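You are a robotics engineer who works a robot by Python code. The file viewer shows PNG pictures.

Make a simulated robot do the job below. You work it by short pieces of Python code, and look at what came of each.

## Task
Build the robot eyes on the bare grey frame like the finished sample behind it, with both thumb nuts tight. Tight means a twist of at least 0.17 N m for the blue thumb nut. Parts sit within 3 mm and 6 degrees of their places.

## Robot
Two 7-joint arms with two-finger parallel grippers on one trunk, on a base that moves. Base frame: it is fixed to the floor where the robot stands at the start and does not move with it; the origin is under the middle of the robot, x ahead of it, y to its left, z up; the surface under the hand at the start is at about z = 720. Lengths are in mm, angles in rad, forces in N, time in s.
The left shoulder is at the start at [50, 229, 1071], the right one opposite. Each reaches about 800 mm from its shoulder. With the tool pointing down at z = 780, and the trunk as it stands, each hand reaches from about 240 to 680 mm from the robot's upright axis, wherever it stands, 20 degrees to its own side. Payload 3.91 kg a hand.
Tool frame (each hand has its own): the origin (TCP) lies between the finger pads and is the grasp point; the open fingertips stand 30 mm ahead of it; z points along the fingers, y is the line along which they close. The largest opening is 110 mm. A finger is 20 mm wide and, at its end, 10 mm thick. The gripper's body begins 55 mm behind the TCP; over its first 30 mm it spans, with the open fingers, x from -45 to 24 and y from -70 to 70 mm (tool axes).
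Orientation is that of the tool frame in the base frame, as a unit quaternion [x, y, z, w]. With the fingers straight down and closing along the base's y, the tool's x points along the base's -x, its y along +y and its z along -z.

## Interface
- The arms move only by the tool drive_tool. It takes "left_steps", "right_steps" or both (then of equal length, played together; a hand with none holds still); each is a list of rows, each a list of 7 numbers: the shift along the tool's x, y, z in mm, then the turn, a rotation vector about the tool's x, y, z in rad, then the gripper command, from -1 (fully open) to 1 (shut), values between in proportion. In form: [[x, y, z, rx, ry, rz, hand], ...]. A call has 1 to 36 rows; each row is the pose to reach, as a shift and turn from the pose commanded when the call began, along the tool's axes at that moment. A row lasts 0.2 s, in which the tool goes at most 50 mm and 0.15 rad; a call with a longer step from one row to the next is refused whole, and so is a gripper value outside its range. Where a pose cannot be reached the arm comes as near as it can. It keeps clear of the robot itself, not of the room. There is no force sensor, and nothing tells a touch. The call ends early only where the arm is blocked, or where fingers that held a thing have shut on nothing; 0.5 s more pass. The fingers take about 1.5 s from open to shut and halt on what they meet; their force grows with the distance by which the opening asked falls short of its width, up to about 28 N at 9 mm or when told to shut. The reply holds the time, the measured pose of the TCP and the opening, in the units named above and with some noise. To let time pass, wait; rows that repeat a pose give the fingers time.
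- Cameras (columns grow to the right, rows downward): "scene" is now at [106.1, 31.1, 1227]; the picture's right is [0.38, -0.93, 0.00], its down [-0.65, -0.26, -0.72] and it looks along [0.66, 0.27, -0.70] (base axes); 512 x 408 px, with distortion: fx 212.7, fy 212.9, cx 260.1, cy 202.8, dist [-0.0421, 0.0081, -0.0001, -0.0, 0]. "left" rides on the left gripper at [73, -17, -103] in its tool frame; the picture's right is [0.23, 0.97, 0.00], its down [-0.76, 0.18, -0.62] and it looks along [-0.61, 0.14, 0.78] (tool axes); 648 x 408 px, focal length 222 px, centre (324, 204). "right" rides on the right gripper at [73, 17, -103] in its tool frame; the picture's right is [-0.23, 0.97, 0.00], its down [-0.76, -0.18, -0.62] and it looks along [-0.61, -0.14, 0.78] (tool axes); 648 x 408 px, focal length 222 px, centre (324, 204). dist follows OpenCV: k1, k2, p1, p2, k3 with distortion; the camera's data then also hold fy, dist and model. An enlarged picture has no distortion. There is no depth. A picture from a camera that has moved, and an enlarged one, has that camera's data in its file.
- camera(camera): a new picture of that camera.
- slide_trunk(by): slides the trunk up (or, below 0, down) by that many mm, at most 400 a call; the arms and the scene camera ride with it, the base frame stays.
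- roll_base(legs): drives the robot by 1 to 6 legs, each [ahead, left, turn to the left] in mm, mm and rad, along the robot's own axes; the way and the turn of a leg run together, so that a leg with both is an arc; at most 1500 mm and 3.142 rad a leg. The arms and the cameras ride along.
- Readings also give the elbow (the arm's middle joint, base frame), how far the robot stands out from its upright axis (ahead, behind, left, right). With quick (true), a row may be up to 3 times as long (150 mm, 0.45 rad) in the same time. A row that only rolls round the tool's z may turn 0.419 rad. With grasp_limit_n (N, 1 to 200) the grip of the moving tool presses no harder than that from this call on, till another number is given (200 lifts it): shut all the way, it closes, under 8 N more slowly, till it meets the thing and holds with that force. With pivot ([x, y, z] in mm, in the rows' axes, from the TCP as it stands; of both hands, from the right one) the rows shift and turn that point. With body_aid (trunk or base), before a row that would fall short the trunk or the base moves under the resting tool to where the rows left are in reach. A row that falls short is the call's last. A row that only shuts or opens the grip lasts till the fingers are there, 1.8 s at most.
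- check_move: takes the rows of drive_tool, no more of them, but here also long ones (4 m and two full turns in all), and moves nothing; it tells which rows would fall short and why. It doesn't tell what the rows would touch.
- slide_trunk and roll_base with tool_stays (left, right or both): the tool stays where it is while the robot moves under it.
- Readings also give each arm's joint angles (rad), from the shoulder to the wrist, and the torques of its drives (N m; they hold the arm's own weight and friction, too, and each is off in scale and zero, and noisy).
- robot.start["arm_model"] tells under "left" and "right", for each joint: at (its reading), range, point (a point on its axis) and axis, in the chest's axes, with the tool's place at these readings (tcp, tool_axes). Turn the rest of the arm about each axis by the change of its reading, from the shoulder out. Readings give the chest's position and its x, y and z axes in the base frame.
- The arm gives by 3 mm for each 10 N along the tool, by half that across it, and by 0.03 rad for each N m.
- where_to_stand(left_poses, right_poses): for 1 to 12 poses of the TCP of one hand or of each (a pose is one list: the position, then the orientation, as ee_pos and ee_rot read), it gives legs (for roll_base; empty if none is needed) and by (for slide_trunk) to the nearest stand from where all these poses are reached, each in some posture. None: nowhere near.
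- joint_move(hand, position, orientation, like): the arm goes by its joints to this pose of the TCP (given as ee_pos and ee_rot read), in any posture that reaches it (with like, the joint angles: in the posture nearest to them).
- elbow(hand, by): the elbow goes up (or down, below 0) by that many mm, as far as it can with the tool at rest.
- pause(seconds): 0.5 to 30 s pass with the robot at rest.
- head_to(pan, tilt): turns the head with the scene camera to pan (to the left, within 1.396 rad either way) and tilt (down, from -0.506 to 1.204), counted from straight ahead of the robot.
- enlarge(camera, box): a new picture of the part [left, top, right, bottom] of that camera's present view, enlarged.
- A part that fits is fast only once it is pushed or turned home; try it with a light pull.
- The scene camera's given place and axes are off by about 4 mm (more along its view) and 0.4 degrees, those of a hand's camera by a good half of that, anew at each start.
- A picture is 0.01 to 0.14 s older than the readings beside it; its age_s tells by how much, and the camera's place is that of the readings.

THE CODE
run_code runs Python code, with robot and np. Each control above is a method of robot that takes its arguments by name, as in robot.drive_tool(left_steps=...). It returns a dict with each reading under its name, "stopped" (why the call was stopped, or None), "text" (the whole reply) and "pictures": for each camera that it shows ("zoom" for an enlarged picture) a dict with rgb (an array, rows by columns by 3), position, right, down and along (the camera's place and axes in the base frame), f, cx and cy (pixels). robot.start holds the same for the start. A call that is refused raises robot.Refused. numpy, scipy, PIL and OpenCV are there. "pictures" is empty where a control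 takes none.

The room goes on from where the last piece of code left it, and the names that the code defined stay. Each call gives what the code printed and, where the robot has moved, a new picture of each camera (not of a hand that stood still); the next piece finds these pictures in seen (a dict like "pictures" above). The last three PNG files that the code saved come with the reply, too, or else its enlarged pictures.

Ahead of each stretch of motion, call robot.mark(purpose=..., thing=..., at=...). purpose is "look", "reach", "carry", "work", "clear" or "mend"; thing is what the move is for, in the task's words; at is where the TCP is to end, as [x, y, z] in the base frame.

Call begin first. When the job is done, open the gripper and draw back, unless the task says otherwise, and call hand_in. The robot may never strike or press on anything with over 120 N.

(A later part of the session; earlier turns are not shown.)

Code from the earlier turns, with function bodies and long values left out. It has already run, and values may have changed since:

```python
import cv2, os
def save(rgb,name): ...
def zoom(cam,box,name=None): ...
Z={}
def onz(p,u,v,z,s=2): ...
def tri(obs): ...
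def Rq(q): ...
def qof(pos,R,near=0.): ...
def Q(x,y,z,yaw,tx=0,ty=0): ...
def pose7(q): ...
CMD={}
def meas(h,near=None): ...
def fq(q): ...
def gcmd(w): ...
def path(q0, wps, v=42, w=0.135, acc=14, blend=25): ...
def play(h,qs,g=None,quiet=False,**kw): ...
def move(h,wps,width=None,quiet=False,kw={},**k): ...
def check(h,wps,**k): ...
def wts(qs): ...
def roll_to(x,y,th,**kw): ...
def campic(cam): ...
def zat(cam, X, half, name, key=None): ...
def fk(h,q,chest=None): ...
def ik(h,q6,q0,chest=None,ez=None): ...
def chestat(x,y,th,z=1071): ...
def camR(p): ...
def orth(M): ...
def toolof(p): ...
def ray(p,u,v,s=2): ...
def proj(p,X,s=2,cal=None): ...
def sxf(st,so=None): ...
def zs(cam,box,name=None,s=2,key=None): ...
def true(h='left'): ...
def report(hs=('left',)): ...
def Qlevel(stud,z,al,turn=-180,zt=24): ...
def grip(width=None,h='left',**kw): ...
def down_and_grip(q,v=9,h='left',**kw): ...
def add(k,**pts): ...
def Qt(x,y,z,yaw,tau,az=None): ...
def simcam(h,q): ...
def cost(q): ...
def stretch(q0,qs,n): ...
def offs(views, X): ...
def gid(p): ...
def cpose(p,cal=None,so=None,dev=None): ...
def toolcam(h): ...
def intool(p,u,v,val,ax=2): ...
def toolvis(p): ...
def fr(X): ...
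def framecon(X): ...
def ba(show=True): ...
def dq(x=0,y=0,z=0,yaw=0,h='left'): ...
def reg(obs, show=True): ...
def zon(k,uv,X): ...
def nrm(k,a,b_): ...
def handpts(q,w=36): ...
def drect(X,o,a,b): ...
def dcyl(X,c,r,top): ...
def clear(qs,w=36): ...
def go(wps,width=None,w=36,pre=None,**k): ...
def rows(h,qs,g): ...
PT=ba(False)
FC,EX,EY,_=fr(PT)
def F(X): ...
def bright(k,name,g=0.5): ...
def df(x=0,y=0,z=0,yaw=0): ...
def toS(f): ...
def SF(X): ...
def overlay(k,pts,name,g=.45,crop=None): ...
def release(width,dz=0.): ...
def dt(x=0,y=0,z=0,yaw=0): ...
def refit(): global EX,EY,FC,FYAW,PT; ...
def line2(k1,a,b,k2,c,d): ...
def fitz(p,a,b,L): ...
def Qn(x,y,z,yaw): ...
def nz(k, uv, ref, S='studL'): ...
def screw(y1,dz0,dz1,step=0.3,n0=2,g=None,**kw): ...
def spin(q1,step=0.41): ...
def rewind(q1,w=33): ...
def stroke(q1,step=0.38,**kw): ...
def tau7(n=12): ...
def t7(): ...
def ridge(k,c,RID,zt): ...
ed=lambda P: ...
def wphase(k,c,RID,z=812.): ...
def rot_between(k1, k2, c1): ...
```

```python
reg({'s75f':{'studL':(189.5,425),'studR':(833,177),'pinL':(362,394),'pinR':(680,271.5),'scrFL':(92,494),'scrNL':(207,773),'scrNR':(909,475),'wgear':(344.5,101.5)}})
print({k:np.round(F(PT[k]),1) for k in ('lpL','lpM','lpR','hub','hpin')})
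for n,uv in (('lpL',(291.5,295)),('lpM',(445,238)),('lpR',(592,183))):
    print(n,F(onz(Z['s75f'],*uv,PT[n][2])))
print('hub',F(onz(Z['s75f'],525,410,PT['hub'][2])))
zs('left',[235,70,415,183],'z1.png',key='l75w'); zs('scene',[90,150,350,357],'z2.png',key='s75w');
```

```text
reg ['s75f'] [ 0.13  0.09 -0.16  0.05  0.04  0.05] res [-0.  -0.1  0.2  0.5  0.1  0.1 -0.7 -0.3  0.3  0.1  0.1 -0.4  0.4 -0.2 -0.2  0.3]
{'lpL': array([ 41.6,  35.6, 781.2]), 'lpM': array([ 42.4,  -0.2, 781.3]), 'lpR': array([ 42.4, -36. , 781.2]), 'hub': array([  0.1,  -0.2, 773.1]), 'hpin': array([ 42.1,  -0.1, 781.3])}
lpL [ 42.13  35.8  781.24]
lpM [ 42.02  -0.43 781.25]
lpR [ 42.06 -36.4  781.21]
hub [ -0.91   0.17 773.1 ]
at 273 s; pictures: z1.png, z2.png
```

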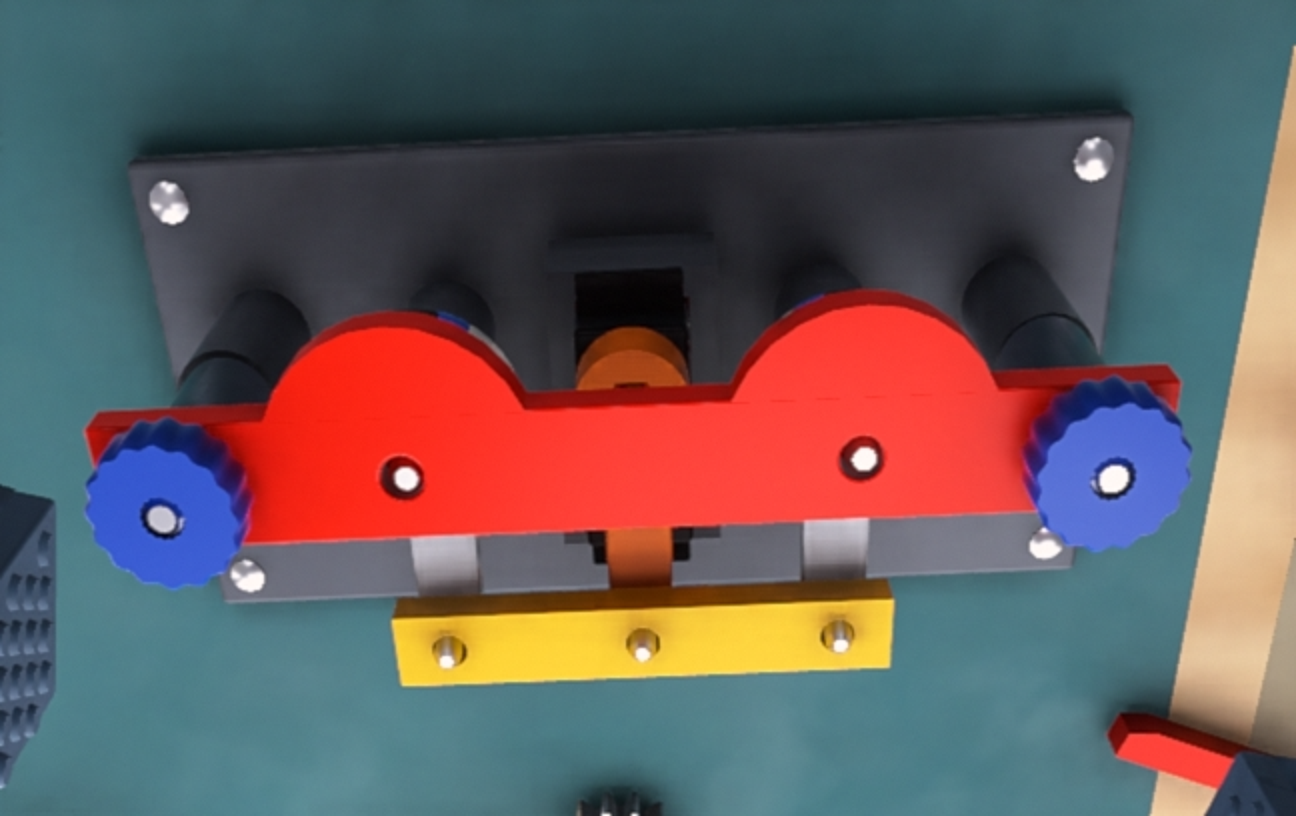

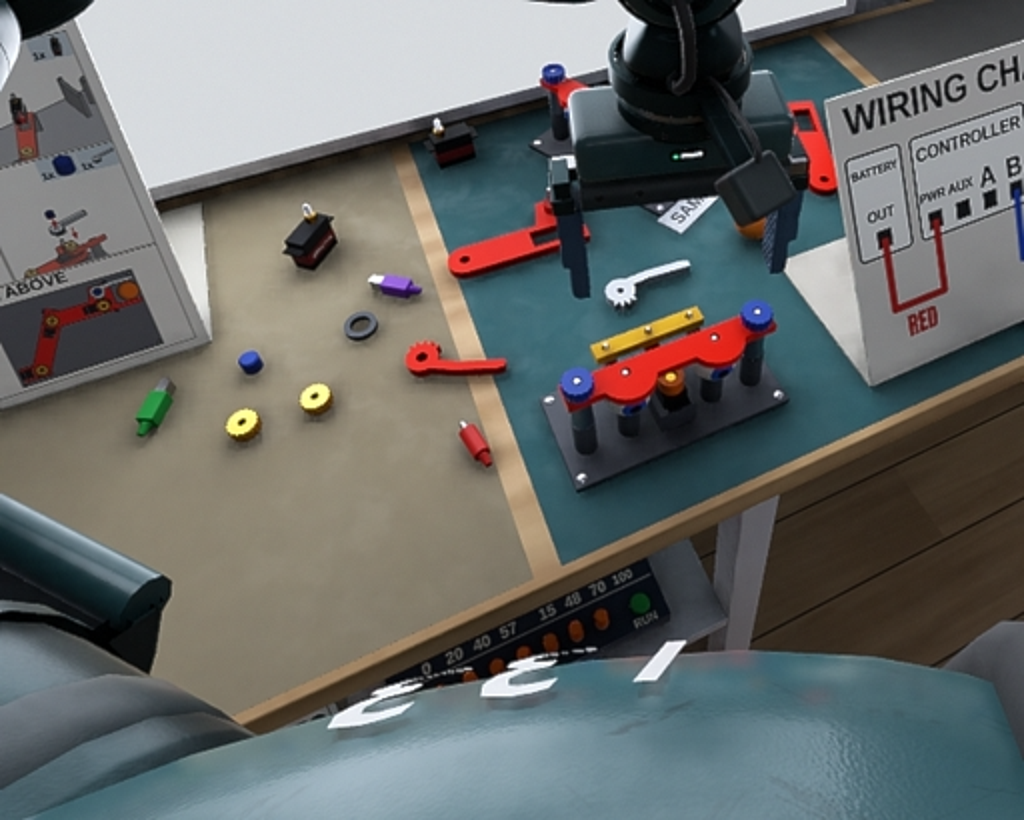

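Request:
hand_in()

```text
Handed in.
```

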